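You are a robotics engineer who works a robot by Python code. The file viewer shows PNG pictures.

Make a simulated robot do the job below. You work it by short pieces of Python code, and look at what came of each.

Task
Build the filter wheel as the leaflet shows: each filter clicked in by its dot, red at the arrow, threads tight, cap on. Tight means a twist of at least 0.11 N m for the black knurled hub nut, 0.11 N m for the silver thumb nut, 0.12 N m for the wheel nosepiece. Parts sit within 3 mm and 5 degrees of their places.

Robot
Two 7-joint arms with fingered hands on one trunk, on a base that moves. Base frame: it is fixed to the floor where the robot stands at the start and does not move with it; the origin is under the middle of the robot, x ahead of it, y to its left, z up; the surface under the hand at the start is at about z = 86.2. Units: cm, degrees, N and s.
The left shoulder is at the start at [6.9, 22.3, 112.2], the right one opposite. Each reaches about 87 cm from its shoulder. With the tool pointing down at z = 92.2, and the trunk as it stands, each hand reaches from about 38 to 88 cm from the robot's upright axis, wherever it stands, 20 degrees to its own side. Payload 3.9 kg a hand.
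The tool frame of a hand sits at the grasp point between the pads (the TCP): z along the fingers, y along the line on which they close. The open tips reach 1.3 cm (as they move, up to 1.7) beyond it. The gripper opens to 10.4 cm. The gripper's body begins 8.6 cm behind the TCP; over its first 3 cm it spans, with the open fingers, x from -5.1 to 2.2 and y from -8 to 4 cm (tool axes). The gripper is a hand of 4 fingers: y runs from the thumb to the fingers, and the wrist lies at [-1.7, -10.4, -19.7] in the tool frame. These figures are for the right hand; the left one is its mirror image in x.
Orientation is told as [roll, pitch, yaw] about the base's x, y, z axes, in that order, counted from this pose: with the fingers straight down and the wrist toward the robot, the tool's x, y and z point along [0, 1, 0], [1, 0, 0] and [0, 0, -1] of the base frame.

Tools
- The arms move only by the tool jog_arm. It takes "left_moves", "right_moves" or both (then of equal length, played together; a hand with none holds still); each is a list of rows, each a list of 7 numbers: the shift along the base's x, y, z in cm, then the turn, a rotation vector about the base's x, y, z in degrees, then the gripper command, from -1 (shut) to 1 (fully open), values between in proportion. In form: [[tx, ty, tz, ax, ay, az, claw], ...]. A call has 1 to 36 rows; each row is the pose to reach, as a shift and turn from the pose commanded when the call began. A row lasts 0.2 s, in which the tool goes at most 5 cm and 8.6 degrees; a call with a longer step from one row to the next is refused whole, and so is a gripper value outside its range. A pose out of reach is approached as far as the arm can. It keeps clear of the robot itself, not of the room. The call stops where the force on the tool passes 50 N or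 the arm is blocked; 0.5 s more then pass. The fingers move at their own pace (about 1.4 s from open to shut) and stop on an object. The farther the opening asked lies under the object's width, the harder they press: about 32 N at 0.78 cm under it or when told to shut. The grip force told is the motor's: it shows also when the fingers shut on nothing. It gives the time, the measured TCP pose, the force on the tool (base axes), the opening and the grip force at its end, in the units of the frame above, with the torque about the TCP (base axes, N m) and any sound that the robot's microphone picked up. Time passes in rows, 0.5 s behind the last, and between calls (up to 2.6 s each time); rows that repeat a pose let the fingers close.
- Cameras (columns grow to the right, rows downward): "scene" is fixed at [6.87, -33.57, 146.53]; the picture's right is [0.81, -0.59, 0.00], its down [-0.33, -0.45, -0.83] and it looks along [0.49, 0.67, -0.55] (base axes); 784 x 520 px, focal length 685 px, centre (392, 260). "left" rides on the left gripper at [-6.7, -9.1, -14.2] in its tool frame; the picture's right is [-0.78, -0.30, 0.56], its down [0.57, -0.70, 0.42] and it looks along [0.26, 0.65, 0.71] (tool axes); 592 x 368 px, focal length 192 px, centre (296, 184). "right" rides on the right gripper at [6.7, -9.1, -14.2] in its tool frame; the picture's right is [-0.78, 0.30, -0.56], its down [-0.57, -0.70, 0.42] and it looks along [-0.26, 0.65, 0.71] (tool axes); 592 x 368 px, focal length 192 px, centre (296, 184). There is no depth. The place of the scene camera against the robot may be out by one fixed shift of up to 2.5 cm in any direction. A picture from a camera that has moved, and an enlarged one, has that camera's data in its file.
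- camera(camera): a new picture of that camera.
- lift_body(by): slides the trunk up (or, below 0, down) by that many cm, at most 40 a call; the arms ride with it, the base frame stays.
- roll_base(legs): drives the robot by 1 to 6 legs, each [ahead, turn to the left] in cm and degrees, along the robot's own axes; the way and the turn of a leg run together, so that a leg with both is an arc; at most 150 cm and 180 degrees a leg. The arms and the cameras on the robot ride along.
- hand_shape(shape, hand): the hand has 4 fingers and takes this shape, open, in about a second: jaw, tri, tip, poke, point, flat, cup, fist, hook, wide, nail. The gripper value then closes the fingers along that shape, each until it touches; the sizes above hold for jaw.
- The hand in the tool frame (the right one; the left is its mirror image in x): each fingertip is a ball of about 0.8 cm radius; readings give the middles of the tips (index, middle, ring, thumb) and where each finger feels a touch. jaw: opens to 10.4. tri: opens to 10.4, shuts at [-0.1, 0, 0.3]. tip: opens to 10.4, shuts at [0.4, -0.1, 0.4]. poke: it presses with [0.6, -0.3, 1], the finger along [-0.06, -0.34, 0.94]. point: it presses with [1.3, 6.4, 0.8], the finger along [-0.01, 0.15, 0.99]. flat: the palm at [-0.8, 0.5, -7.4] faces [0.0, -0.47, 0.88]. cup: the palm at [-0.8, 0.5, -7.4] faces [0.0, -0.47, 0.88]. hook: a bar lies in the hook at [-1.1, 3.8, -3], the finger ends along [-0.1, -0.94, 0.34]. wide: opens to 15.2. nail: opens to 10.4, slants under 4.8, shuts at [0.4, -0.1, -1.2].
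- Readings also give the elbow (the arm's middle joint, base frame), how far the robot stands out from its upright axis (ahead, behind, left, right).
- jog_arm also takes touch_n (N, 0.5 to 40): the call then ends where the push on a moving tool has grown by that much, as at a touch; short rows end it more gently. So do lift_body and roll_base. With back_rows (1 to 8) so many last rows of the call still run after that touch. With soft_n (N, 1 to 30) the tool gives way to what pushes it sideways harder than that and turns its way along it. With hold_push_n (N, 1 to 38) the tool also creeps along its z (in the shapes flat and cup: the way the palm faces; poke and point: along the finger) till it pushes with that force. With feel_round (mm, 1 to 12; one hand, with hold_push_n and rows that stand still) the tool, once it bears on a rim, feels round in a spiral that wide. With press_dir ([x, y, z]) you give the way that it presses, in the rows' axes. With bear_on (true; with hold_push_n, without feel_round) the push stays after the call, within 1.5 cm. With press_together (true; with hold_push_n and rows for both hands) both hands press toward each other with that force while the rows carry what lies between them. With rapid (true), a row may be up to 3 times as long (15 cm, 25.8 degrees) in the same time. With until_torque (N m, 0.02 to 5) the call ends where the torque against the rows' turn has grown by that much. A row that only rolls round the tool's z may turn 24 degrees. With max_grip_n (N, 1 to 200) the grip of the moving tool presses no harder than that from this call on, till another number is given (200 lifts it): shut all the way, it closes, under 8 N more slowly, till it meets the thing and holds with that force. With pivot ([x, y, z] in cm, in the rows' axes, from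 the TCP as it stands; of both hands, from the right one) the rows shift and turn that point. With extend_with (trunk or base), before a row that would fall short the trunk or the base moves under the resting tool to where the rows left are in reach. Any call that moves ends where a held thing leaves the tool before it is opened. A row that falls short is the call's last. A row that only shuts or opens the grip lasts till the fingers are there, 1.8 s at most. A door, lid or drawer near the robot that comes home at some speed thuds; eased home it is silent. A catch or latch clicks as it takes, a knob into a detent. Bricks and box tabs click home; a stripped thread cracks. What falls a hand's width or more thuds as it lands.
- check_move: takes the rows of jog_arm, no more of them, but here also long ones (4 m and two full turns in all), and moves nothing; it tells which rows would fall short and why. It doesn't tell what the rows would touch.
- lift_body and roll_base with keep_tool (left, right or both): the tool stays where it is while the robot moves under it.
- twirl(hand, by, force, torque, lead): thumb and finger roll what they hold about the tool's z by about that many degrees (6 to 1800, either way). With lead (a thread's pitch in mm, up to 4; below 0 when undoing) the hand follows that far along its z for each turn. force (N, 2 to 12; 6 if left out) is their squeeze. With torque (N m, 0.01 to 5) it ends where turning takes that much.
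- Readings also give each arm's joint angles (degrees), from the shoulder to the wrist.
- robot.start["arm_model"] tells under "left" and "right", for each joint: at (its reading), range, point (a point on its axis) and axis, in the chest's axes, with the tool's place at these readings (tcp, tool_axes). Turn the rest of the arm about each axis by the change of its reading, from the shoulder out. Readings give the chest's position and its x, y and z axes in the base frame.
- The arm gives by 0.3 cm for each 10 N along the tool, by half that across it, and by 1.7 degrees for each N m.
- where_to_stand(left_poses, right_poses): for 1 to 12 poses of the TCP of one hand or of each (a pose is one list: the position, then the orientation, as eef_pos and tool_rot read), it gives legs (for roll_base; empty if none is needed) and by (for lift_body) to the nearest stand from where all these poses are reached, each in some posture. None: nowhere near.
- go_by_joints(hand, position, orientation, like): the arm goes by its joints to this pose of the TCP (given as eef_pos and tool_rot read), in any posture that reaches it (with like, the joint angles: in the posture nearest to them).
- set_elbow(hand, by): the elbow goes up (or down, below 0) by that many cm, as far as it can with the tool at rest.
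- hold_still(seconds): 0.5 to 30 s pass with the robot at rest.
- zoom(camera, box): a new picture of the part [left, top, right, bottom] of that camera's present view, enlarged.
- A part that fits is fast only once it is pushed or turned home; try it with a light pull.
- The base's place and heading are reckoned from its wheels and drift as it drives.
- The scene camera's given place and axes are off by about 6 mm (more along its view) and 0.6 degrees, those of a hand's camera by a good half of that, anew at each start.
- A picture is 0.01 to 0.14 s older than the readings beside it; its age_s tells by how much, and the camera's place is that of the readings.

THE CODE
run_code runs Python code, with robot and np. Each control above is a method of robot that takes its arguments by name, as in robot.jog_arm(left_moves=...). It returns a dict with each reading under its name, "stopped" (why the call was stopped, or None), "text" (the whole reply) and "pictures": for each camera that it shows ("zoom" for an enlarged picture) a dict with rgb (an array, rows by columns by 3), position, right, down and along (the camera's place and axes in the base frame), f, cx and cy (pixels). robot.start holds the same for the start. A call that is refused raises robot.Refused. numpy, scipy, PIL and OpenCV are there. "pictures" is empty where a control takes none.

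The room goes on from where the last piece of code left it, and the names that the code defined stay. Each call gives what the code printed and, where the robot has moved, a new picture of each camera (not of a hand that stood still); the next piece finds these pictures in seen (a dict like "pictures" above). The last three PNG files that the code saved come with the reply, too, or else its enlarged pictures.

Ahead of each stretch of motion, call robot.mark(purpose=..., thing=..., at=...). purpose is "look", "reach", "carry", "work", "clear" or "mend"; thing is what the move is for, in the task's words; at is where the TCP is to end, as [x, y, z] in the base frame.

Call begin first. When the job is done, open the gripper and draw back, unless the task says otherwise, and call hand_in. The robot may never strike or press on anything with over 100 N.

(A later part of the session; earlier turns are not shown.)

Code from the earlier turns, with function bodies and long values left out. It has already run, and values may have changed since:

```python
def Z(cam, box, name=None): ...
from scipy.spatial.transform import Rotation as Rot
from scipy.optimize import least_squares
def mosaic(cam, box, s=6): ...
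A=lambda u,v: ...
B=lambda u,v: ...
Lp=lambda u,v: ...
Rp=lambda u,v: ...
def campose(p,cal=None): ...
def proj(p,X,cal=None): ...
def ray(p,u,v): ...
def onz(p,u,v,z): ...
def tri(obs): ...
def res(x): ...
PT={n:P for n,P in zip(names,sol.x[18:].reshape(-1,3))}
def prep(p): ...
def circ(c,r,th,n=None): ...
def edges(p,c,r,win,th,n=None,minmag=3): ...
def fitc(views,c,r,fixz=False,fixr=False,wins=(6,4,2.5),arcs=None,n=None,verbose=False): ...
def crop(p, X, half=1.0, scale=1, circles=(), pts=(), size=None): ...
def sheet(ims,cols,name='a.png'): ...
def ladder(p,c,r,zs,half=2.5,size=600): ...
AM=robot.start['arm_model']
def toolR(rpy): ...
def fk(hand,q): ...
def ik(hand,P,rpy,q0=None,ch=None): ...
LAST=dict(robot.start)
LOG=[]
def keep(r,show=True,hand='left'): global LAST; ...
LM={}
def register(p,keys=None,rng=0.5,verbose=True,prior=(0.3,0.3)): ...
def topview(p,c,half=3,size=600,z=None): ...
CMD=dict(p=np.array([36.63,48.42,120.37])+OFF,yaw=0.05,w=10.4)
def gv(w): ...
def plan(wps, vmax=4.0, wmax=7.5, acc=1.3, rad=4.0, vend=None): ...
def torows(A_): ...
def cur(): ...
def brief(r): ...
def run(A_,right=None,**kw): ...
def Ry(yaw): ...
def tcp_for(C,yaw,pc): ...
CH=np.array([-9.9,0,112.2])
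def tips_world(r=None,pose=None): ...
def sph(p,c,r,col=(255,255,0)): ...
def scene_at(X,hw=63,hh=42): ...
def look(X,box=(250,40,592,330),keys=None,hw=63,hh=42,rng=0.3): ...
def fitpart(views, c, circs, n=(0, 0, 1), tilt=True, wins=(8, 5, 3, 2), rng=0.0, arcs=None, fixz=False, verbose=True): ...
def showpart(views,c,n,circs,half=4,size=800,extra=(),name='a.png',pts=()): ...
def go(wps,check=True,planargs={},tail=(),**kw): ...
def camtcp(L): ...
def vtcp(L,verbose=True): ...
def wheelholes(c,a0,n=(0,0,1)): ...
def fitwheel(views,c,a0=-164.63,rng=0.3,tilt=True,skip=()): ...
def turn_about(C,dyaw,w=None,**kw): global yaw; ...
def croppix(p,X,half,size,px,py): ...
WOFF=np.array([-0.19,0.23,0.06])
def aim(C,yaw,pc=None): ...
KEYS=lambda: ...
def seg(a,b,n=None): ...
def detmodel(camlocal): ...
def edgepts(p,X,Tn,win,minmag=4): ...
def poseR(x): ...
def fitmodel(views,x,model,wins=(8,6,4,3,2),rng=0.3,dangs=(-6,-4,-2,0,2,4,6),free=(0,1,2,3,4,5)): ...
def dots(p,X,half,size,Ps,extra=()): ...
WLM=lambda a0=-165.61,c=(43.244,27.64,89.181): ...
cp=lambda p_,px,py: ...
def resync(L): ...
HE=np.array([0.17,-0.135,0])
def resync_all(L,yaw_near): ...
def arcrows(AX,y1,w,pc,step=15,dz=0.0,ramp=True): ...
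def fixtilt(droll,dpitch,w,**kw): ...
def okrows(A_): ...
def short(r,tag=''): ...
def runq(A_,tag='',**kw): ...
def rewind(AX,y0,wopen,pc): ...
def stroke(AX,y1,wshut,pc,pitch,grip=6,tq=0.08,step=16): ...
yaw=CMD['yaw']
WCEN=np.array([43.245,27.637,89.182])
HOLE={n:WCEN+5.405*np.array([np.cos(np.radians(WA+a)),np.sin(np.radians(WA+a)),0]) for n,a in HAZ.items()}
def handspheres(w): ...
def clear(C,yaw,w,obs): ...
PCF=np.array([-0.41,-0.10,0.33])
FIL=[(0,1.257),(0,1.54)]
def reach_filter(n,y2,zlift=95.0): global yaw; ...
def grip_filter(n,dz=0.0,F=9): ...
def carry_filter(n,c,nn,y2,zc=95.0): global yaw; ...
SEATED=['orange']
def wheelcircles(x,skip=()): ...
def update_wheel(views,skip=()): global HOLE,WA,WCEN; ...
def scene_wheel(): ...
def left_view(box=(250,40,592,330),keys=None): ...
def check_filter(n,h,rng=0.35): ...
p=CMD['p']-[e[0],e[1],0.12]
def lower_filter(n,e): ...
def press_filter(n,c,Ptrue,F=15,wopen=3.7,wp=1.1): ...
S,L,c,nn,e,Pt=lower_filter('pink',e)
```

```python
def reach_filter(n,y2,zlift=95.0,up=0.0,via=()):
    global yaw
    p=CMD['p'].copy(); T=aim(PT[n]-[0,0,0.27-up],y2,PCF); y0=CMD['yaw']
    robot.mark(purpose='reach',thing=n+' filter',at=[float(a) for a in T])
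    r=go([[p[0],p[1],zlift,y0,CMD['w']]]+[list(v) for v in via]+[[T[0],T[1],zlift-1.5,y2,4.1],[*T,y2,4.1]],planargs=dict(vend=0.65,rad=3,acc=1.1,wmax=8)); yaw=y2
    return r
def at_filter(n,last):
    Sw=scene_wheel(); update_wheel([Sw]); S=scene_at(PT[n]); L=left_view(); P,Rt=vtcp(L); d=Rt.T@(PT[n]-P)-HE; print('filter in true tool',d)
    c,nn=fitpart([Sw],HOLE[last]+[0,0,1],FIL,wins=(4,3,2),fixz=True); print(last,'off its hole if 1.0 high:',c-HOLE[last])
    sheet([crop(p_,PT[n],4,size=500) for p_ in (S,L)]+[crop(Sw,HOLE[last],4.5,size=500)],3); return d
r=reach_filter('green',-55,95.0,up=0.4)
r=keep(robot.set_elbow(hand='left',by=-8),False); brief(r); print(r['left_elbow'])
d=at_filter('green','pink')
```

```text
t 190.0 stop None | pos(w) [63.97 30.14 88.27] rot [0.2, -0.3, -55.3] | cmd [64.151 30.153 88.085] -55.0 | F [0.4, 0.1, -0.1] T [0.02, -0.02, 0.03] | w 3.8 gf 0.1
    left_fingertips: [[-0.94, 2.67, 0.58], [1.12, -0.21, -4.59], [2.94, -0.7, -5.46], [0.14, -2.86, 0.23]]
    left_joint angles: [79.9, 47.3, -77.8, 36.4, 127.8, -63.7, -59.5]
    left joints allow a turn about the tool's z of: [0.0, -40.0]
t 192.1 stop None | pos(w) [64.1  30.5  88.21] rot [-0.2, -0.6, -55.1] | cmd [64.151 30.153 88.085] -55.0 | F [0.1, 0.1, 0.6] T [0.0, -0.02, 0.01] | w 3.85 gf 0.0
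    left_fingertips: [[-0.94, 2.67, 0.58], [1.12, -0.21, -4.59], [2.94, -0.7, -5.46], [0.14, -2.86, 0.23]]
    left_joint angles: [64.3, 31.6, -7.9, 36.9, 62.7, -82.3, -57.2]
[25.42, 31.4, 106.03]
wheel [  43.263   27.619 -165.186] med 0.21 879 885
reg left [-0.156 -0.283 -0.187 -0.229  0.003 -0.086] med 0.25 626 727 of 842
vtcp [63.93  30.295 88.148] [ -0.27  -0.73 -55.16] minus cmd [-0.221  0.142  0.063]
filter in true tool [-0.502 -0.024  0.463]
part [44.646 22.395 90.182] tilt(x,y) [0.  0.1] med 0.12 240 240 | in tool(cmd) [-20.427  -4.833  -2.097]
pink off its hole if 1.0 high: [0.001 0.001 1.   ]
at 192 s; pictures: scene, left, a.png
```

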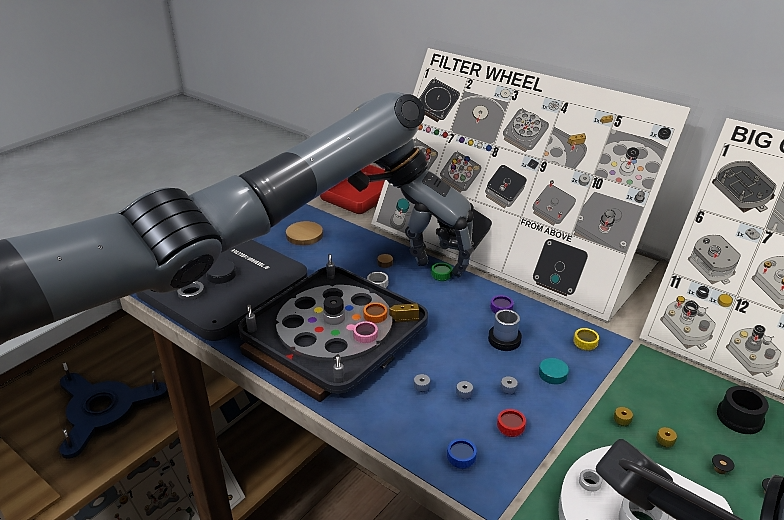

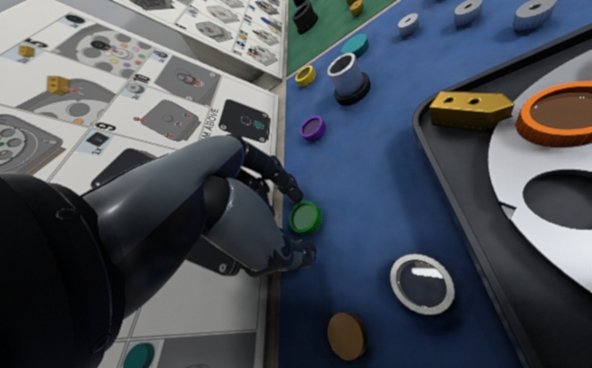

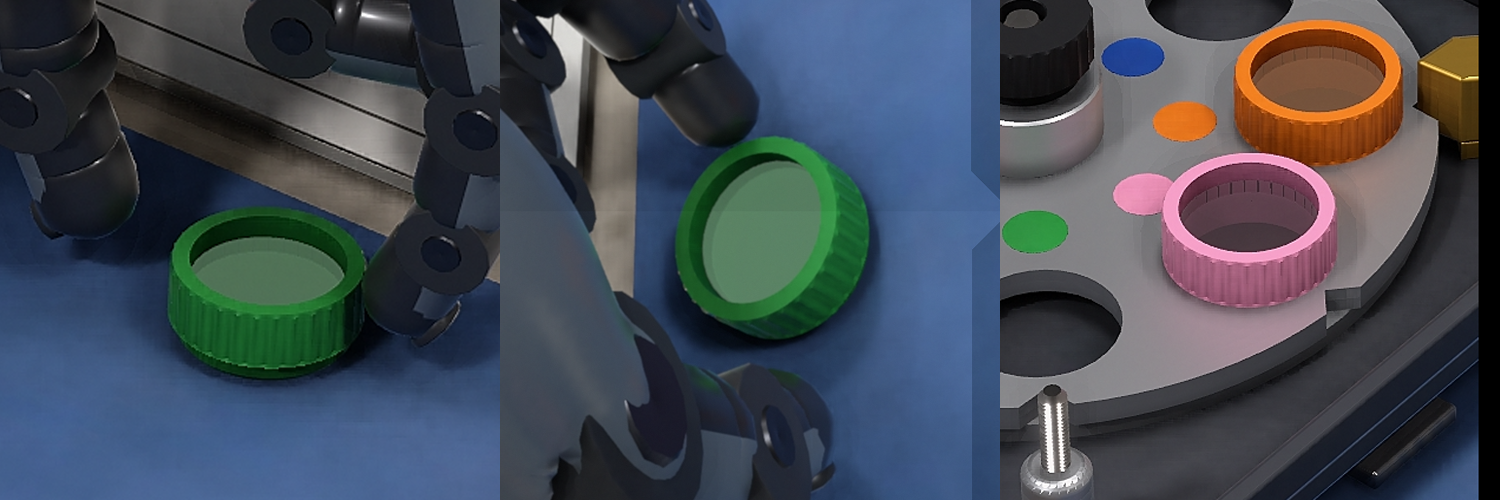

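```python
def grip_filter(n,d,F=9,want=(-0.40,-0.08,0.08),tilt=None):
    mv=Ry(CMD['yaw'])@(np.asarray(d)-want); p=CMD['p']+mv; y=CMD['yaw']
    rows=([[*p,y,CMD['w']]] if np.linalg.norm(mv)>0.08 else [])+[[*p,y,2.0]]
    if np.linalg.norm(mv)<=0.08: rows=[[*CMD['p'],y,2.0]]
    rw=torows(np.array(rows))
    if tilt is not None:
        v=Rot.from_euler('z',y,degrees=True).apply([tilt[0],tilt[1],0])
        for a in rw: a[3],a[4]=float(v[0]),float(v[1])
    r=keep(robot.jog_arm(left_moves=rw,max_grip_n=F),False); CMD['p']=np.array(rows[-1][:3]); CMD['w']=2.0; short(r,'grip'); print(r.get('left_touch'))
    LM.pop(n,None)
    S=scene_at(PT[n]); L=left_view(); c,nn=fitpart([S,L],PT[n],FIL,rng=0.25); P,Rt=vtcp(L); print('top in true tool',Rt.T@(c-P)-HE); return S,L,c,nn
S,L,c,nn=grip_filter('green',d,tilt=(0.1,0.5))
if nn[2]>np.cos(np.radians(4)): S,L,c,nn,e=carry_filter('green',c,nn,-66,zc=95.0); print(LAST['left_elbow'])
else: showpart([S,L],c,nn,FIL)
```

```text
grip t 193.6 | stop None | rot [0.2, 0.3, -55.2] F [-0.3, 0.5, -0.4] T [-0.01, -0.03, -0.02] w 2.63 gf 8.9 q [63.7, 31.4, -8.4, 38.0, 62.2, -82.2, -56.5] []
[[-0.74, 1.3, 0.39], None, None, [-0.06, -1.72, 0.19]]
reg left [-0.18  -0.226 -0.022 -0.034  0.079 -0.13 ] med 0.26 584 658 of 658
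part [63.425 30.202 87.749] tilt(x,y) [-0.8  1.5] med 0.2 390 426 | in tool(cmd) [-0.465 -0.512 -0.047]
vtcp [63.894 30.054 87.904] [  0.21   0.18 -55.2 ] minus cmd [-0.206  0.006  0.202]
top in true tool [-0.471 -0.253  0.155]
t 196.7 stop None | pos(w) [41.13 22.81 91.27] rot [-0.1, 0.6, -66.2] | cmd [41.212 22.74  90.954] -66.0 | F [-0.7, 0.2, 0.6] T [-0.01, -0.03, 0.02] | w 2.45 gf 8.8
    left_fingertips: [[-0.84, 1.82, 0.49], [1.1, -0.19, -5.88], [2.96, -0.36, -6.48], [-0.01, -2.28, 0.2]]
    left_touch: [[-0.81, 1.34, 0.41], -, -, [-0.08, -1.73, 0.3]]
    left_joint angles: [19.7, 44.5, -1.0, 118.8, 77.2, -94.6, -27.1]
    left joints allow a turn about the tool's z of: [160.0, -100.0]
wheel [  43.261   27.619 -165.173] med 0.19 531 558
reg left [-0.383 -0.16  -0.043 -0.128 -0.037 -0.074] med 0.19 672 702 of 910
vtcp [41.019 22.827 91.3  ] [  0.12   0.45 -66.26] minus cmd [-0.192  0.086  0.346]
part [40.558 23.006 91.134] tilt(x,y) [-0.1 -0. ] med 0.42 333 384 | in tool(cmd) [-0.489 -0.509 -0.18 ]
spigot end - hole [0.016 0.06  0.532] top over wheel 1.952 top in true tool [-0.521 -0.214  0.167]
[9.31, 41.61, 93.73]
at 197 s; pictures: scene, left, a.png
```

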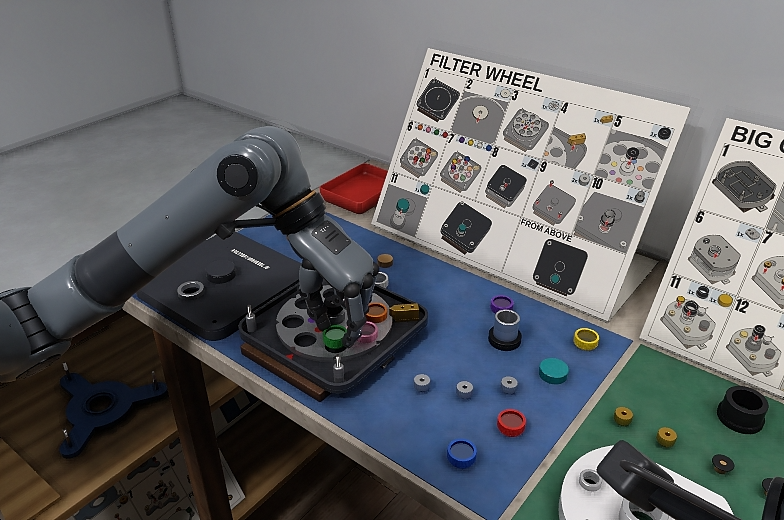

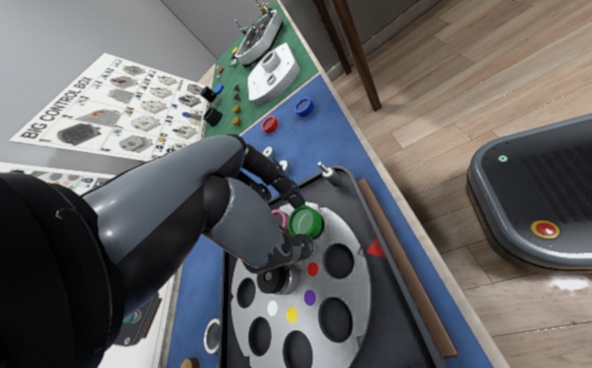

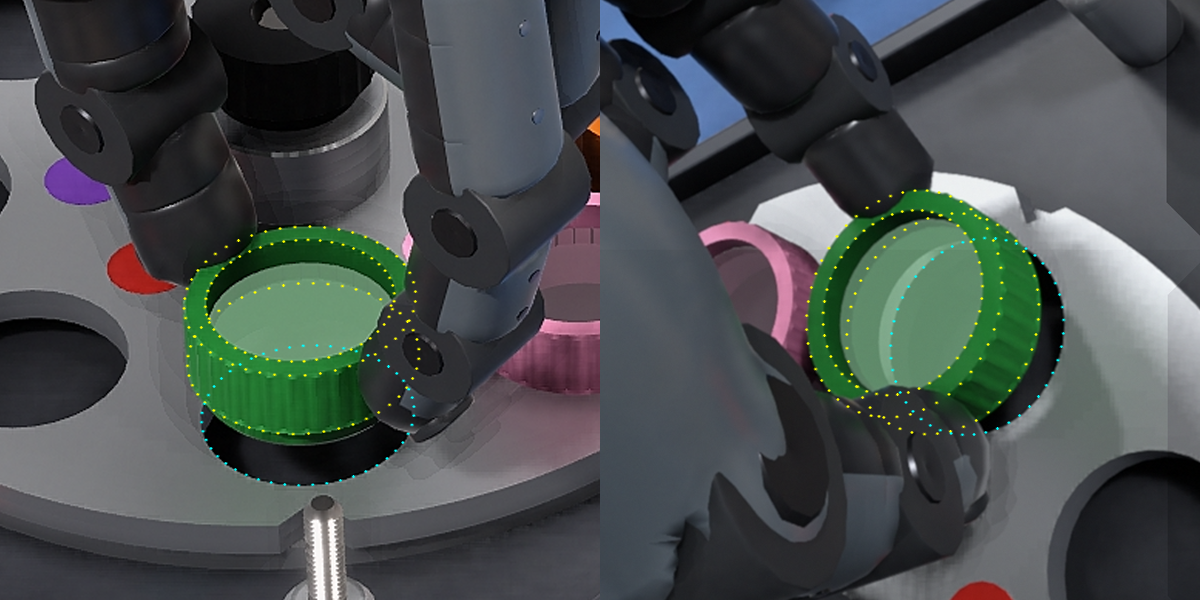

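```python
S,L,c,nn,e,Pt=lower_filter('green',e)
```

```text
!! CMD uncertain
t 198.8 stop stopped in row 7 (left hand): the force on the tool changed by as much as was asked; the commanded pose now lies on the row's line, as far along as the tool got | pos(w) [41.18 22.69 90.49] rot [-0.1, 0.6, -66.2] | cmd [41.196 22.68  90.042] -66.0 | F [0.0, 0.7, 0.6] T [-0.01, 0.01, 0.02] | w 2.34 gf 9.2
    left_fingertips: [[-0.84, 1.82, 0.49], [1.1, -0.19, -5.88], [2.96, -0.36, -6.48], [0.03, -2.38, 0.29]]
    left_touch: [[-0.87, 1.39, 0.6], -, -, [-0.04, -1.74, 0.46]]
    left_joint angles: [18.9, 44.3, -1.5, 118.8, 76.5, -93.8, -27.6]
    left joints allow a turn about the tool's z of: [170.0, -100.0]
    heard: snap
    stopped in row 7 (left hand): the force on the tool changed by as much as was asked; the commanded pose now lies on the row's line, as far along as the tool got
wheel [  43.257   27.613 -165.219] med 0.22 480 521
reg left [-0.396 -0.178 -0.09  -0.072 -0.065 -0.1  ] med 0.2 605 616 of 798
vtcp [40.957 22.748 90.392] [  0.09   0.49 -66.24] minus cmd [-0.239  0.068  0.35 ]
part [40.53  22.948 90.178] tilt(x,y) [-0.  0.] med 0.3 348 381 | in tool(cmd) [-0.499 -0.516 -0.136]
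spigot end - hole [-0.006  0.005 -0.424] top over wheel 0.996 top in true tool [-0.481 -0.219  0.217]
at 199 s; pictures: scene, left, a.png
```

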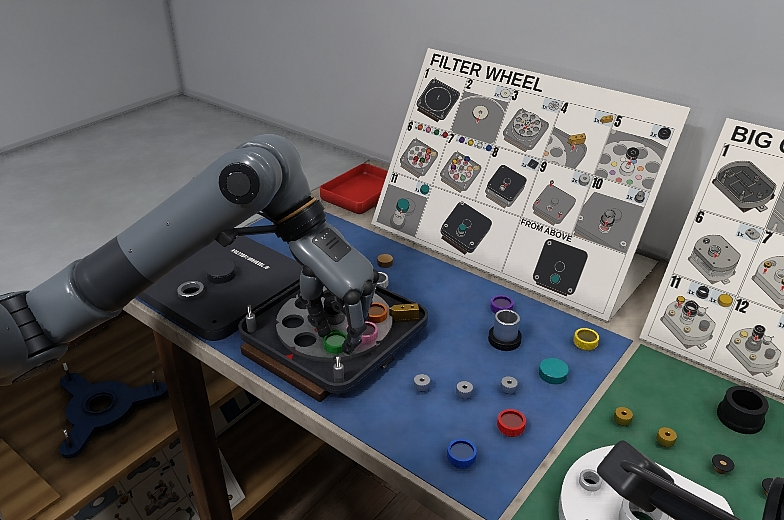

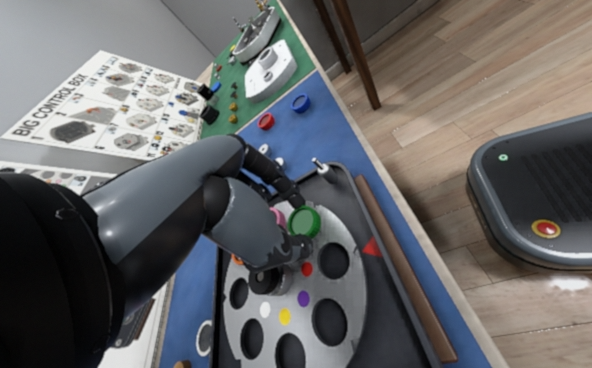

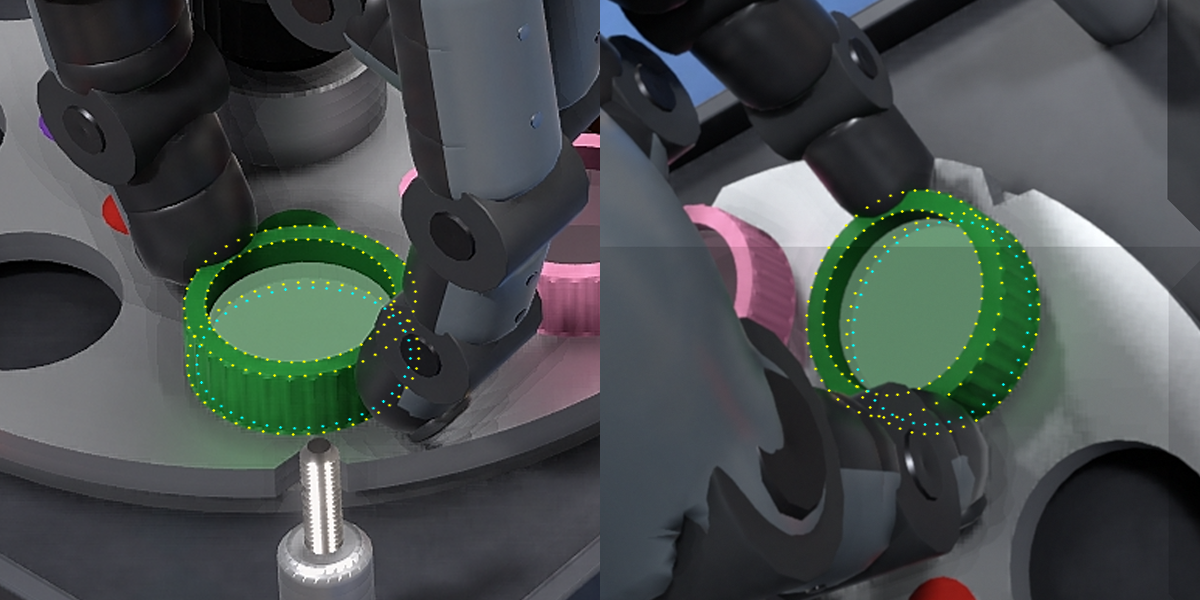

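```python
SEATED.append('green')
def swivel(pts):
    S_,E,W=pts[1],pts[3],pts[5]; a=(W-S_)/np.linalg.norm(W-S_); e=(E-S_)-((E-S_)@a)*a; dn=np.array([0,0,-1.])+a[2]*a; dn/=np.linalg.norm(dn); lf=np.cross(a,dn)
    return np.degrees(np.arctan2(e@lf,e@dn))
for l in LOG[-60:]:
    pass
print([round(swivel(fk('left',l['left_joint angles'])[2])) for l in LOG])
def iksw(P,yaw,sw,q0):
    m=AM['left']; lo,hi=np.array(m['range']).T; Rt=toolR([0,0,yaw])
    def f(q):
        p,R,pts=fk('left',q); return np.r_[(p+CH-P)*3,np.degrees(Rot.from_matrix(R@Rt.T).as_rotvec()),0.1*(swivel(pts)-sw)]
    s=least_squares(f,np.clip(q0,lo+.1,hi-.1),bounds=(lo,hi)); pts=fk('left',s.x)[2]+CH
    t=np.linspace(0,1,20)[:,None]; X=np.r_[pts[1]+(pts[3]-pts[1])*t,pts[3]+(pts[5]-pts[3])*t]
    dedge=-((X[:,:2]-[23,53.9])@[0.9642,0.2652]); ct=np.hypot(np.maximum(dedge,0),X[:,2]-86.3).min()-5.5
    ch=np.hypot(np.maximum(np.hypot(X[:,0]-43.3,X[:,1]-27.6)-11,0),X[:,2]-92.3).min()-4.5
    return s.x,np.linalg.norm(f(s.x)[:6]),pts[3],ct,ch
q0=np.array(LAST['left_joint angles']); sw=swivel(fk('left',q0)[2]); print('swivel',sw)
for n,P,y in (('red',PT['red'],-100),('redh',HOLE['red']+[0,0,1],-108),('purple',PT['purple'],-60),('purple',PT['purple'],-90),('purpleh',HOLE['purple']+[0,0,1],-157),('yellow',PT['yellow'],-22),('blue',PT['blue'],-100),('blueh',HOLE['blue']+[0,0,1],-133)):
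    for s_ in (sw,sw+np.sign(sw)*30):
        q,e_,el,ct,ch=iksw(P,y,s_,q0); print(n,y,round(s_),q.round(0),round(e_,2),el.round(0),'table',round(ct,1),'housing',round(ch,1))
```

```text
[68, 68, 61, 60, 77, 77, 77, 60, 60, 79, 80, 81, 80, 80, 69, 69, 70, 70, 67, 69, 69, 69, 68, 63, 63, 63, 69, 69, 67, 67, 86, 85, 85, 85, 107, 109, 109, 111, 111, 112, 112, 113, 113, 114, 112, 117, 117, 114, 111, 111, 111, 111, 119, 119, 115, 115, 114, 114, 120, 120, 112, 112, 112, 111, 112, 117, 16, 17, 42, 42]
swivel 41.925506706981416
red -100 42 [ 54.  23. -29.  78.  79. -91. -53.] 0.0 [24. 28. 99.] table 8.7 housing 4.5
red -100 72 [ 65.  37. -52.  79. 101. -76. -53.] 0.0 [ 25.  32. 106.] table 14.4 housing 9.5
redh -108 42 [  25.   44.    0.  108.   95. -114.  -64.] 0.0 [11. 41. 95.] table 9.0 housing 8.5
redh -108 72 [ 30.  68. -18. 107. 112. -94. -69.] 0.0 [ 10.  48. 105.] table 15.1 housing 12.0
purple -60 42 [ 66.  29. -28.  44.  75. -75. -47.] 0.0 [ 26.  29. 106.] table 14.2 housing 9.3
purple -60 72 [ 71.  36. -49.  45.  95. -67. -46.] 0.0 [ 26.  31. 109.] table 15.5 housing 10.8
purple -90 42 [ 78.  25. -37.  21.  90. -83. -84.] 7.79 [ 28.  25. 111.] table 15.9 housing 11.6
purple -90 72 [ 78.  25. -37.  21.  90. -83. -84.] 7.79 [ 28.  25. 111.] table 15.9 housing 11.6
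purpleh -157 42 [  52.   68.  -42.   95.  116. -115. -113.] 0.66 [ 16.  45. 109.] table 17.6 housing 12.8
purpleh -157 72 [  53.   68.  -44.   94.  116. -115. -113.] 0.19 [ 16.  45. 109.] table 17.7 housing 12.9
yellow -22 42 [ 68.  18. -41.  48.  47. -60.  12.] 0.0 [ 27.  23. 104.] table 13.0 housing 8.3
yellow -22 72 [ 75.  27. -64.  52.  65. -52.  20.] 0.0 [ 27.  26. 108.] table 15.5 housing 10.8
blue -100 42 [ 43.  28. -29. 101.  78. -92. -43.] 0.0 [20. 32. 95.] table 6.9 housing 3.5
blue -100 72 [ 57.  46. -50. 102.  97. -72. -42.] 0.0 [ 22.  37. 104.] table 13.2 housing 8.7
blueh -133 42 [  59.   50.  -35.   66.  104. -115. -102.] 0.59 [ 22.  39. 107.] table 15.4 housing 11.3
blueh -133 72 [  61.   52.  -41.   65.  107. -113. -103.] 0.0 [ 22.  39. 108.] table 16.5 housing 12.0
at 199 s; pictures: none, as the robot has not moved
```

```python
def release(n,w=3.8):
    p=CMD['p']; robot.mark(purpose='clear',thing=n,at=[float(p[0]),float(p[1]),95.0]); return runq([[*p,CMD['yaw'],w]],'open')
# fold the known z error of my bookkeeping into the command
CMD['p'][2]=90.33
release('green filter')
r=reach_filter('red',-100,95.0,up=0.08); print(LAST['left_elbow'])
d=at_filter('red','green')
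```

```text
open t 200.3 | stop None | rot [-0.1, 0.6, -66.2] F [0.8, 0.0, -0.9] T [0.04, 0.03, -0.01] w 3.75 gf 0.2 q [18.8, 44.3, -1.5, 118.8, 76.5, -93.8, -27.6] []
t 203.2 stop None | pos(w) [51.04  1.71 87.86] rot [-0.2, 0.3, -100.4] | cmd [51.153  1.588 87.778] -100.0 | F [-0.2, 0.4, 0.1] T [0.02, 0.05, 0.03] | w 3.89 gf 0.1
    left_fingertips: [[-0.97, 2.74, 0.35], [1.1, -0.4, -4.63], [3.03, -0.71, -5.36], [0.02, -2.95, 0.29]]
    left_joint angles: [55.7, 22.0, -29.3, 75.4, 79.1, -92.1, -54.2]
    left joints allow a turn about the tool's z of: [50.0, -150.0]
[24.32, 27.38, 99.44]
wheel [  43.26    27.612 -165.202] med 0.22 746 777
reg left [-0.333 -0.045 -0.173 -0.166 -0.007 -0.12 ] med 0.22 468 485 of 490
vtcp [50.792  1.684 87.768] [  -0.01    0.12 -100.46] minus cmd [-0.361  0.096 -0.01 ]
filter in true tool [-0.437 -0.125  0.07 ]
part [40.54  22.943 90.182] tilt(x,y) [0.1 0.1] med 0.2 223 236 | in tool(cmd) [-14.16  -19.187  -2.404]
green off its hole if 1.0 high: [-0.001  0.002  1.   ]
at 203 s; pictures: scene, left, a.png
```

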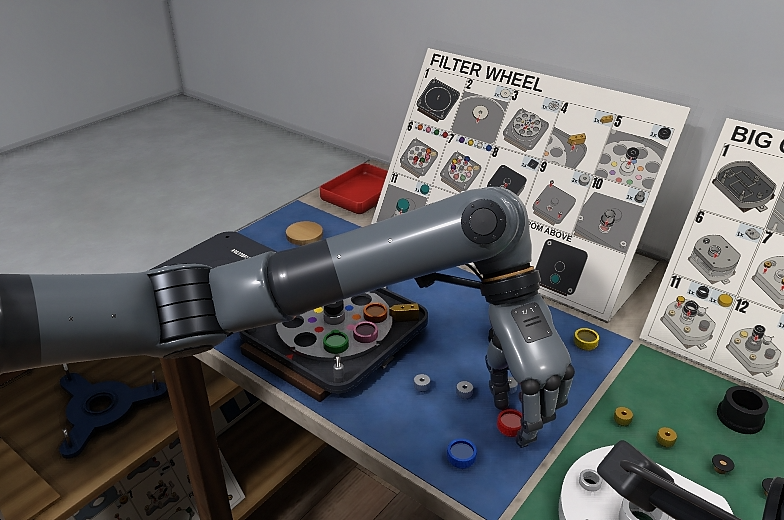

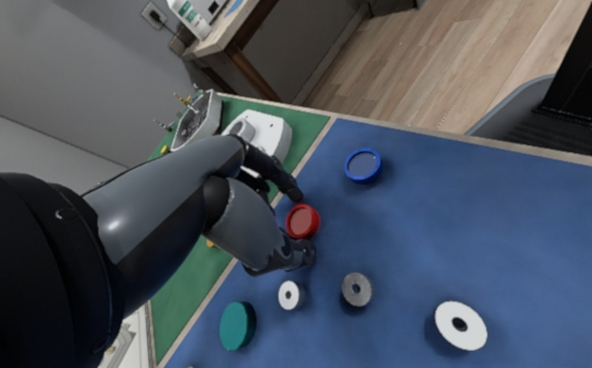

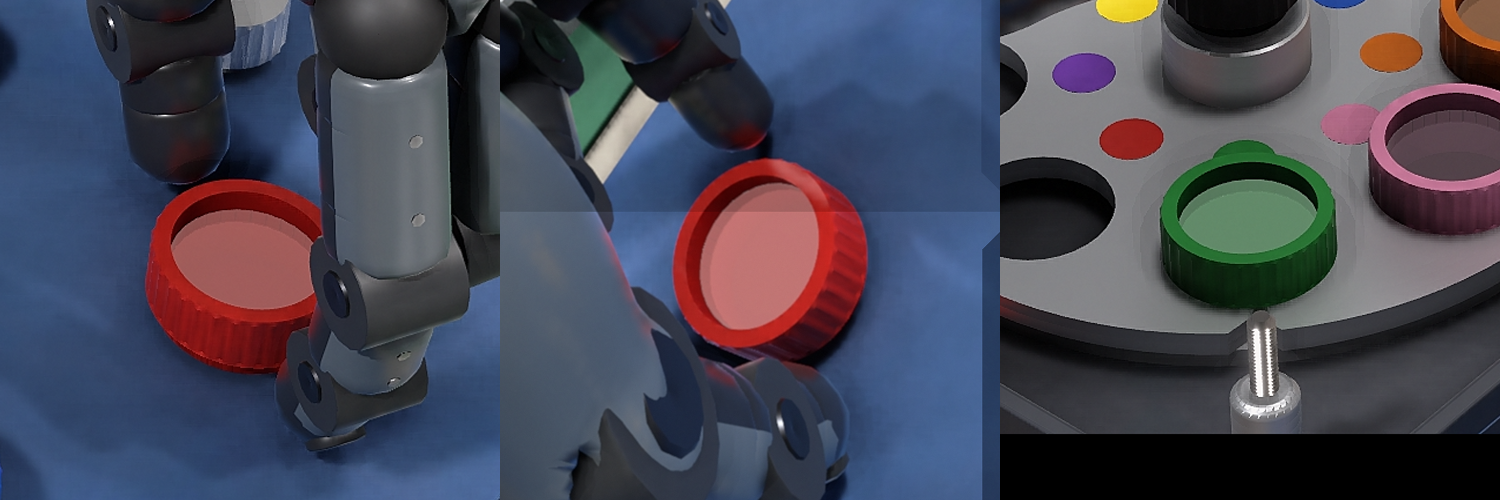

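```python
WANT=(-0.41,-0.10,0.17)
S,L,c,nn=grip_filter('red',d,want=WANT)
if nn[2]>np.cos(np.radians(4)): S,L,c,nn,e=carry_filter('red',c,nn,-108,zc=95.3); print(LAST['left_elbow'])
else: showpart([S,L],c,nn,FIL)
```

```text
grip t 204.7 | stop None | rot [-0.1, 0.3, -100.4] F [-0.3, 0.1, 0.6] T [0.03, -0.03, -0.01] w 2.46 gf 9.0 q [55.8, 22.1, -29.2, 75.3, 79.1, -92.1, -54.2] []
[[-0.71, 1.42, 0.38], None, None, [0.02, -1.7, 0.34]]
reg left [-0.419 -0.221 -0.19  -0.149 -0.069 -0.106] med 0.17 319 325 of 327
part [50.664  2.066 87.733] tilt(x,y) [-0.3  0.4] med 0.35 320 387 | in tool(cmd) [-0.537 -0.361  0.145]
vtcp [50.871  1.718 87.858] [   0.02    0.15 -100.43] minus cmd [-0.26   0.101 -0.02 ]
top in true tool [-0.436 -0.17   0.126]
t 208.1 stop None | pos(w) [38.36 25.89 91.21] rot [0.2, 0.3, -108.1] | cmd [38.46  25.756 91.147] -108.0 | F [-0.3, -0.2, 0.2] T [-0.01, -0.01, 0.0] | w 2.29 gf 9.4
    left_fingertips: [[-0.84, 1.69, 0.41], [1.09, -0.14, -5.89], [2.97, -0.51, -6.4], [0.12, -2.12, 0.18]]
    left_touch: [[-0.74, 1.21, 0.42], -, -, [-0.02, -1.88, 0.14]]
    left_joint angles: [30.0, 63.1, -13.8, 106.6, 109.1, -99.1, -66.4]
    left joints allow a turn about the tool's z of: [120.0, -210.0]
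wheel [  43.261   27.614 -165.215] med 0.2 690 725
reg left [-0.299 -0.07  -0.09  -0.13   0.001 -0.125] med 0.29 249 279 of 448
vtcp [38.132 26.007 91.222] [   0.21    0.2  -108.13] minus cmd [-0.328  0.25   0.075]
part [38.076 26.516 91.116] tilt(x,y) [-2.1 -2.4] med 0.34 256 313 | in tool(cmd) [-0.601 -0.604  0.031]
spigot end - hole [0.091 0.341 0.516] top over wheel 1.934 top in true tool [-0.383 -0.331  0.107]
[10.97, 46.52, 102.71]
at 208 s; pictures: scene, left, a.png
```

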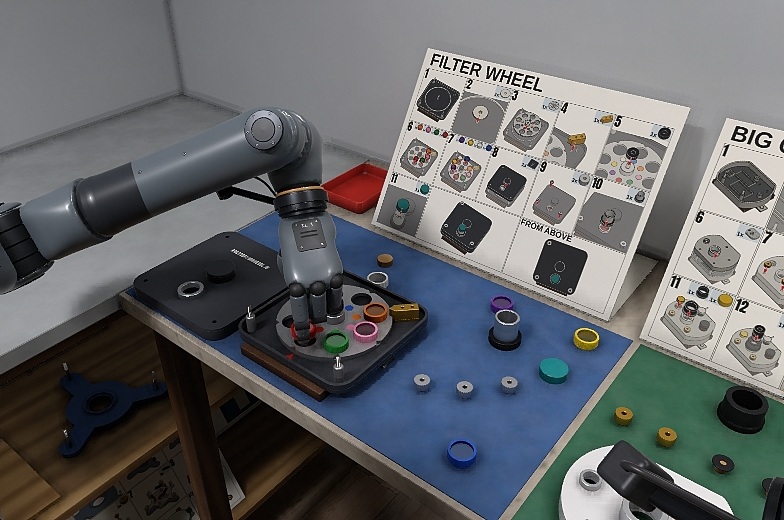

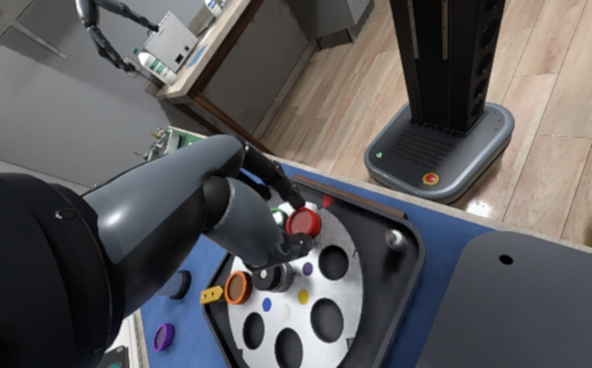

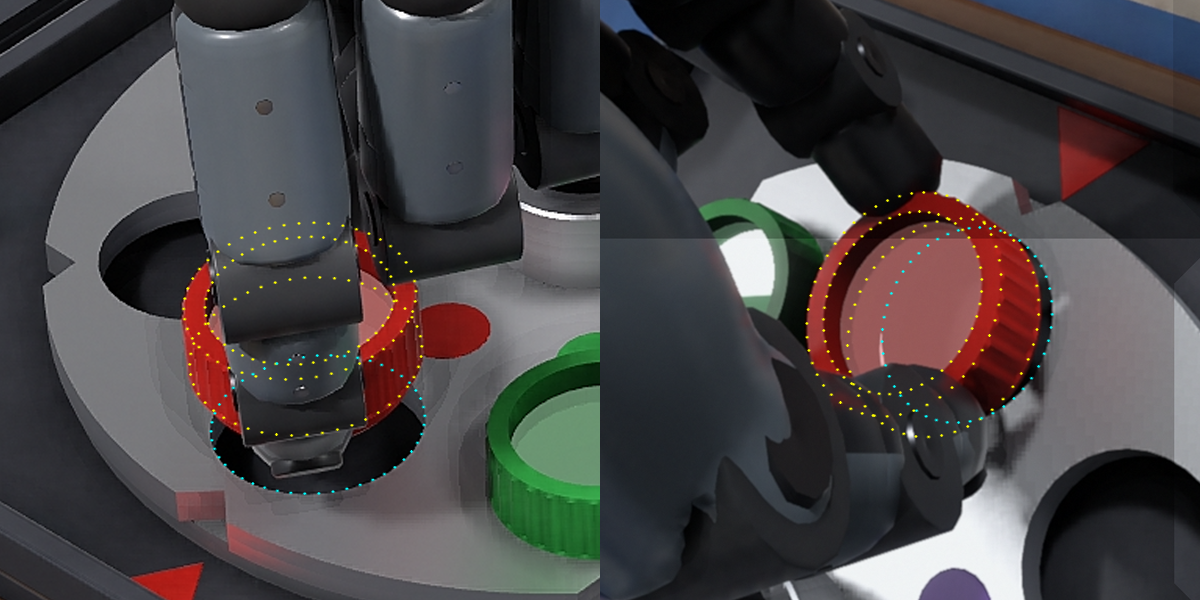

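```python
def lower_filter(n,e,F=4):
    p=CMD['p']-[e[0],e[1],0]; D=e[2]+0.55
    r=run([[p[0],p[1],p[2]-dz,CMD['yaw'],2.0] for dz in np.linspace(0,D,max(3,int(D/0.14))+1)[1:]],touch_n=F)
    if 'snap' in r['text']: SEATED.append(n)
    S,L,c,nn,e=check_filter(n,1.1,rng=0.16); P,Rt=vtcp(L,False)
    if r['stopped']: CMD['p'][2]=P[2]-WOFF[2]
    return S,L,c,nn,e,P+Rt@HE
S,L,c,nn,e,Pt=lower_filter('red',e+[0,0.02,0])
```

```text
!! CMD uncertain
t 210.0 stop stopped in row 7 (left hand): the force on the tool changed by as much as was asked; the commanded pose now lies on the row's line, as far along as the tool got | pos(w) [38.38 25.33 90.68] rot [0.2, 0.3, -108.1] | cmd [38.369 25.395 90.081] -108.0 | F [-0.7, -0.4, 0.5] T [0.03, 0.01, 0.01] | w 2.16 gf 8.6
    left_fingertips: [[-0.79, 1.64, 0.31], [1.09, -0.14, -5.89], [2.97, -0.51, -6.4], [0.01, -2.06, 0.19]]
    left_touch: [[-0.72, 1.33, 0.46], -, -, [-0.13, -1.77, 0.21]]
    left_joint angles: [29.7, 62.5, -14.4, 107.1, 108.3, -98.4, -66.2]
    left joints allow a turn about the tool's z of: [120.0, -210.0]
    stopped in row 7 (left hand): the force on the tool changed by as much as was asked; the commanded pose now lies on the row's line, as far along as the tool got
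wheel [  43.257   27.611 -165.189] med 0.19 678 706
reg left [-0.258 -0.153 -0.105 -0.064  0.052  0.047] med 0.28 214 243 of 404
vtcp [38.092 25.481 90.556] [   0.28    0.2  -108.06] minus cmd [-0.277  0.085  0.475]
part [38.042 26.049 90.387] tilt(x,y) [2.8 1.4] med 0.67 145 236 | in tool(cmd) [-0.513 -0.521 -0.306]
spigot end - hole [-0.059 -0.214 -0.213] top over wheel 1.205 top in true tool [-0.395 -0.39   0.17 ]
at 210 s; pictures: scene, left, a.png
```

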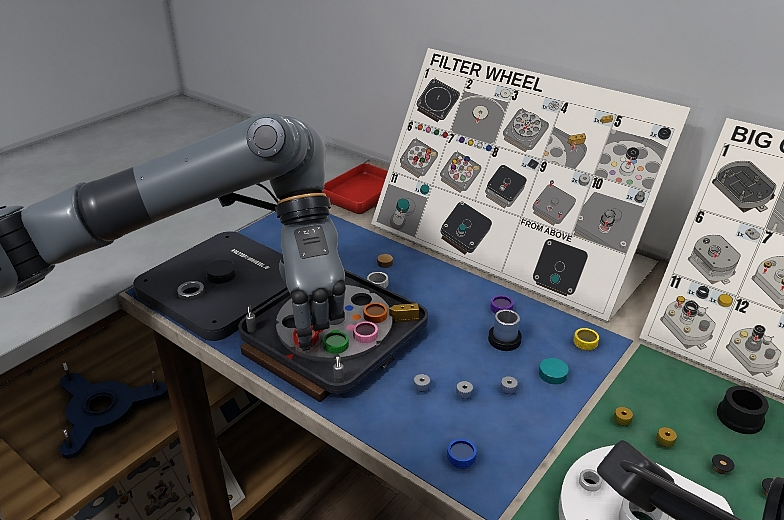

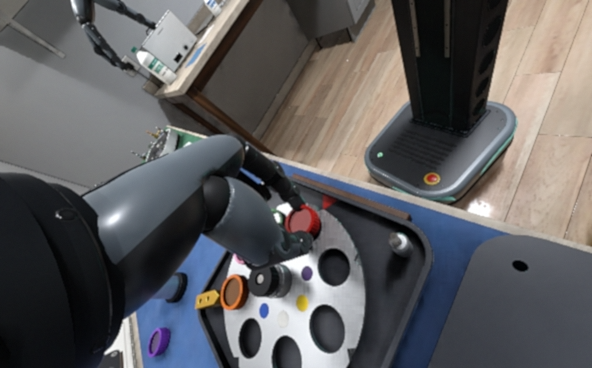

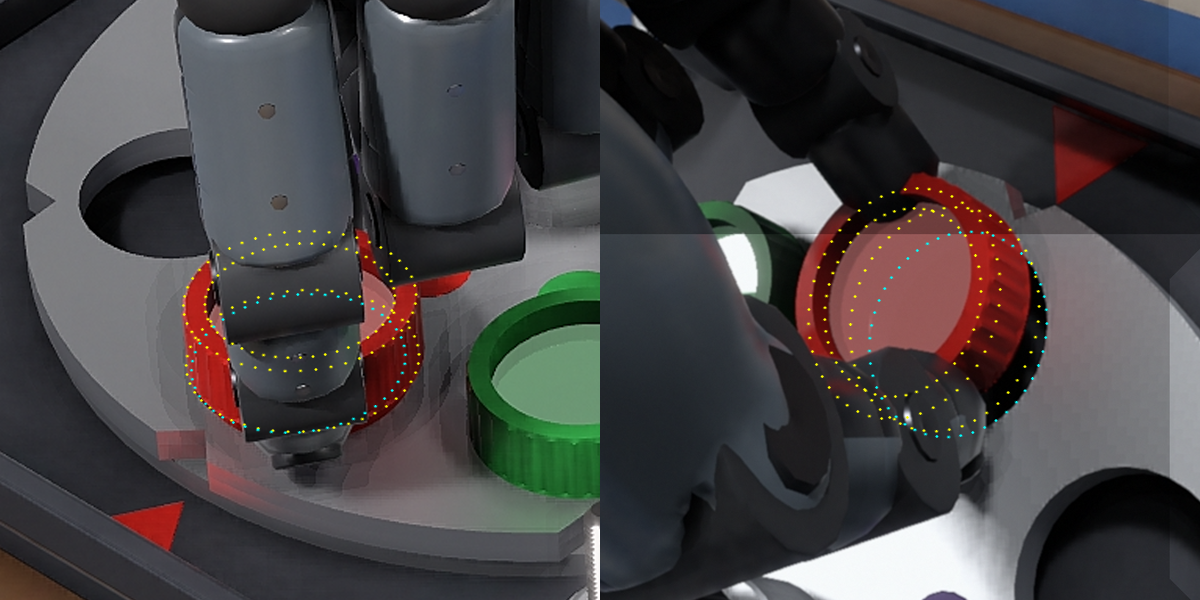

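```python
for h in (1.3,1.5):
    c,nn=fitpart([S,L],HOLE['red']+[0,-0.15,h],FIL,rng=0.45); print(c-1.42*nn-HOLE['red'])
c,nn=fitpart([S,L],c,FIL,n=nn,wins=(5,3,2)); e=c-1.42*nn-HOLE['red']; print(e); P,Rt=vtcp(L); print(Rt.T@(c-P)-HE)
showpart([S,L],c,nn,FIL+[(-1.0,1.55)],extra=[(HOLE['red'],1.431,(0,255,255))],size=900,half=3)
```

```text
part [37.96  25.867 90.573] tilt(x,y) [-0.9 -0.4] med 0.35 242 295 | in tool(cmd) [-0.535 -0.322 -0.077]
[-0.048 -0.354 -0.029]
part [37.96  25.867 90.573] tilt(x,y) [-0.9 -0.4] med 0.35 242 295 | in tool(cmd) [-0.535 -0.322 -0.077]
[-0.048 -0.354 -0.029]
part [37.96  25.867 90.573] tilt(x,y) [-1.  -0.4] med 0.36 240 293 | in tool(cmd) [-0.535 -0.322 -0.077]
[-0.048 -0.354 -0.029]
vtcp [38.092 25.481 90.556] [   0.28    0.2  -108.06] minus cmd [-0.277  0.085  0.475]
[-0.415 -0.192 -0.017]
at 210 s; pictures: a.png
```

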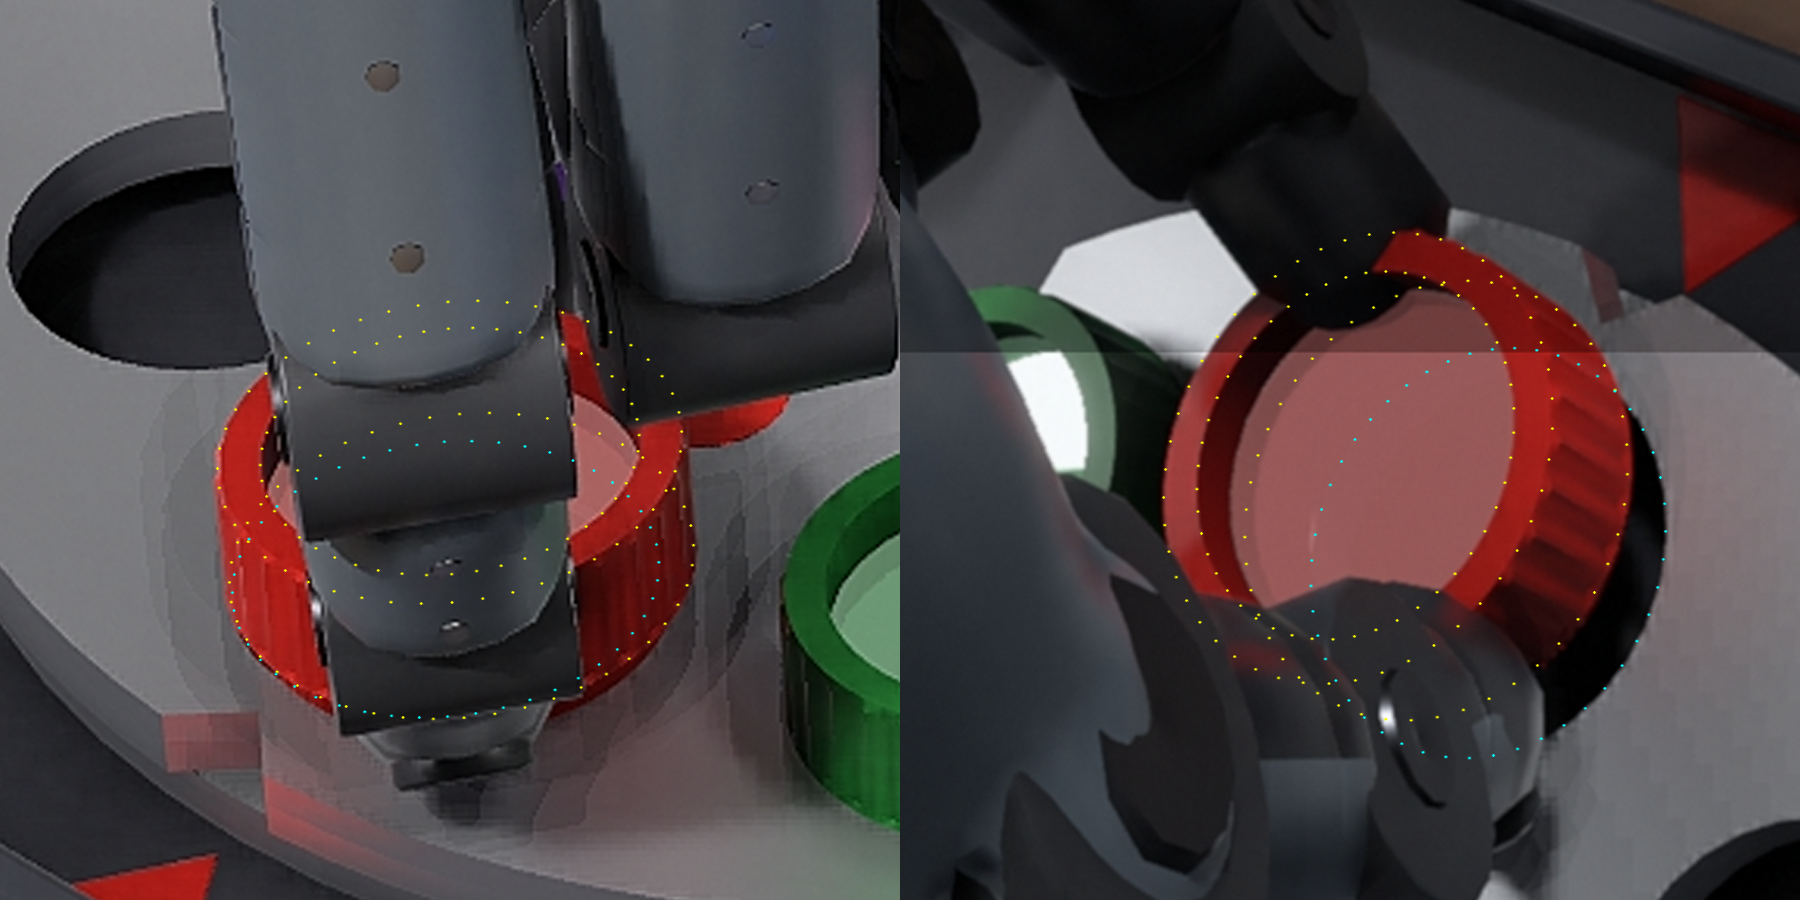

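```python
robot.mark(purpose='mend',thing='red filter',at=[38.4,25.7,90.3])
p=CMD['p'].copy()
r=runq([[p[0],p[1]+0.1,p[2]+0.15,yaw,2.0],[p[0]+0.05,p[1]+0.34,p[2]+0.17,yaw,2.0]],'shift',max_grip_n=6)
S,L,c,nn,e=check_filter('red',1.55,rng=0.4)
```

```text
shift t 210.8 | stop None | rot [0.2, 0.3, -108.1] F [0.8, -0.3, -0.2] T [0.0, -0.01, 0.01] w 2.06 gf 5.7 q [29.7, 62.8, -14.0, 106.7, 108.6, -98.7, -66.5] []
wheel [  43.26    27.613 -165.22 ] med 0.21 690 720
reg left [-0.441 -0.128 -0.067  0.001  0.016 -0.158] med 0.24 228 266 of 431
vtcp [38.117 25.873 90.743] [   0.23    0.23 -108.14] minus cmd [-0.302  0.137  0.077]
part [38.037 26.293 90.762] tilt(x,y) [-1.1 -0.5] med 0.35 247 295 | in tool(cmd) [-0.535 -0.412 -0.096]
spigot end - hole [0.031 0.071 0.16 ] top over wheel 1.58 top in true tool [-0.377 -0.239 -0.018]
at 211 s; pictures: scene, left, a.png
```

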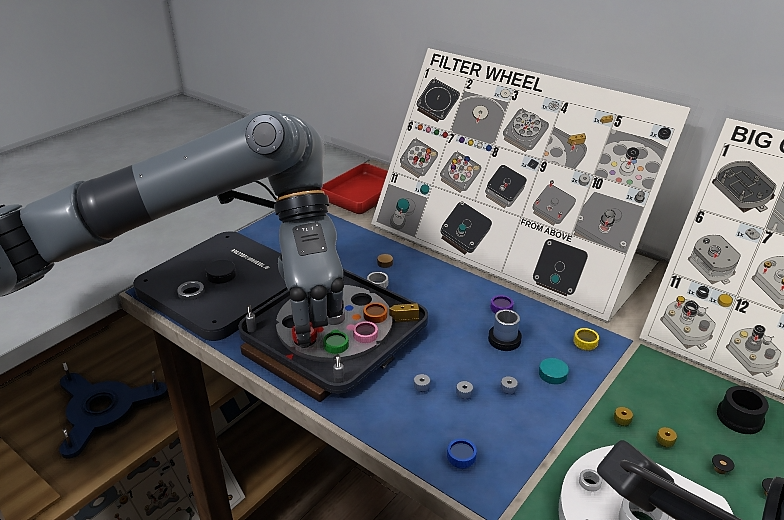

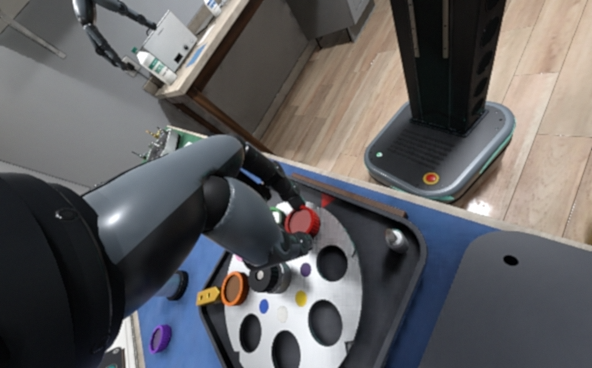

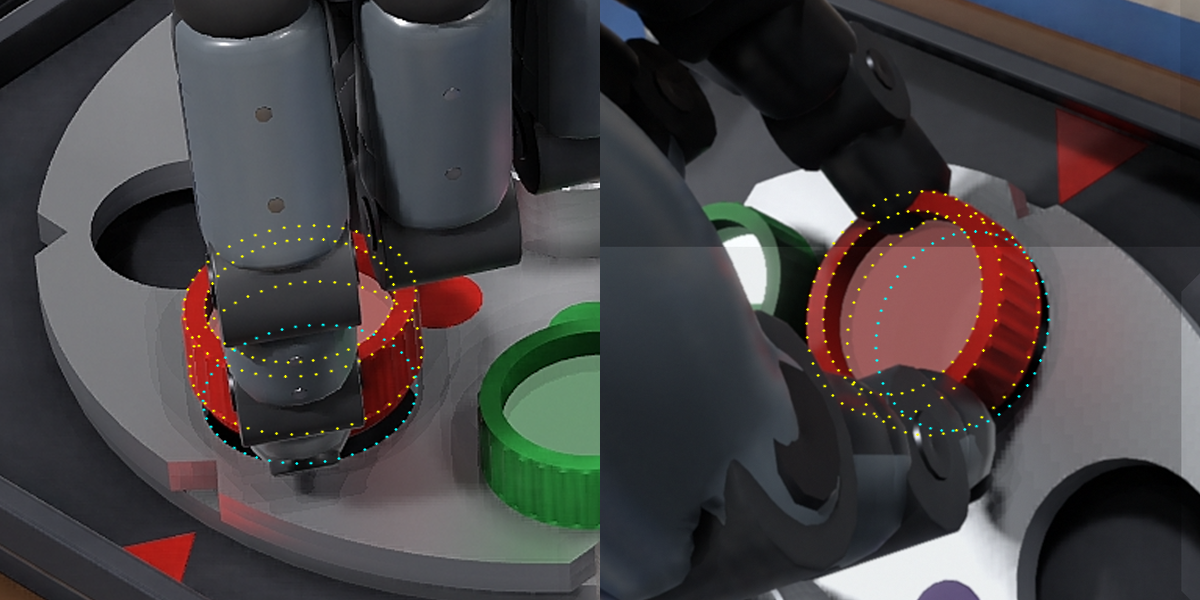

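```python
S,L,c,nn,e,Pt=lower_filter('red',np.array([0.02,0.03,e[2]]))
```

```text
!! CMD uncertain
t 212.4 stop stopped in row 5 (left hand): the force on the tool changed by as much as was asked; the commanded pose now lies on the row's line, as far along as the tool got | pos(w) [38.33 25.76 90.48] rot [0.2, 0.3, -108.1] | cmd [38.399 25.705 89.956] -108.0 | F [0.4, 0.1, 0.3] T [0.0, 0.03, -0.05] | w 2.01 gf 1.1
    left_fingertips: [[-0.78, 1.74, 0.45], [1.12, -0.4, -5.13], [3.05, -0.68, -5.74], [-0.01, -2.21, 0.32]]
    left_touch: [[-0.92, 1.4, 0.77], -, -, [0.0, -1.81, 0.28]]
    left_joint angles: [29.3, 62.7, -14.2, 106.7, 108.2, -98.5, -66.8]
    left joints allow a turn about the tool's z of: [120.0, -210.0]
    stopped in row 5 (left hand): the force on the tool changed by as much as was asked; the commanded pose now lies on the row's line, as far along as the tool got
wheel [  43.249   27.628 -165.925] med 0.19 684 710
reg left [-0.344 -0.057 -0.062 -0.153  0.042 -0.042] med 0.33 218 246 of 388
vtcp [38.076 25.847 90.382] [   0.23    0.14 -108.09] minus cmd [-0.323  0.141  0.426]
part [37.985 26.347 90.35 ] tilt(x,y) [-0.8 -0.1] med 0.34 245 299 | in tool(cmd) [-0.592 -0.482 -0.394]
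spigot end - hole [-0.002  0.036 -0.252] top over wheel 1.168 top in true tool [-0.412 -0.312  0.032]
at 212 s; pictures: scene, left, a.png
```

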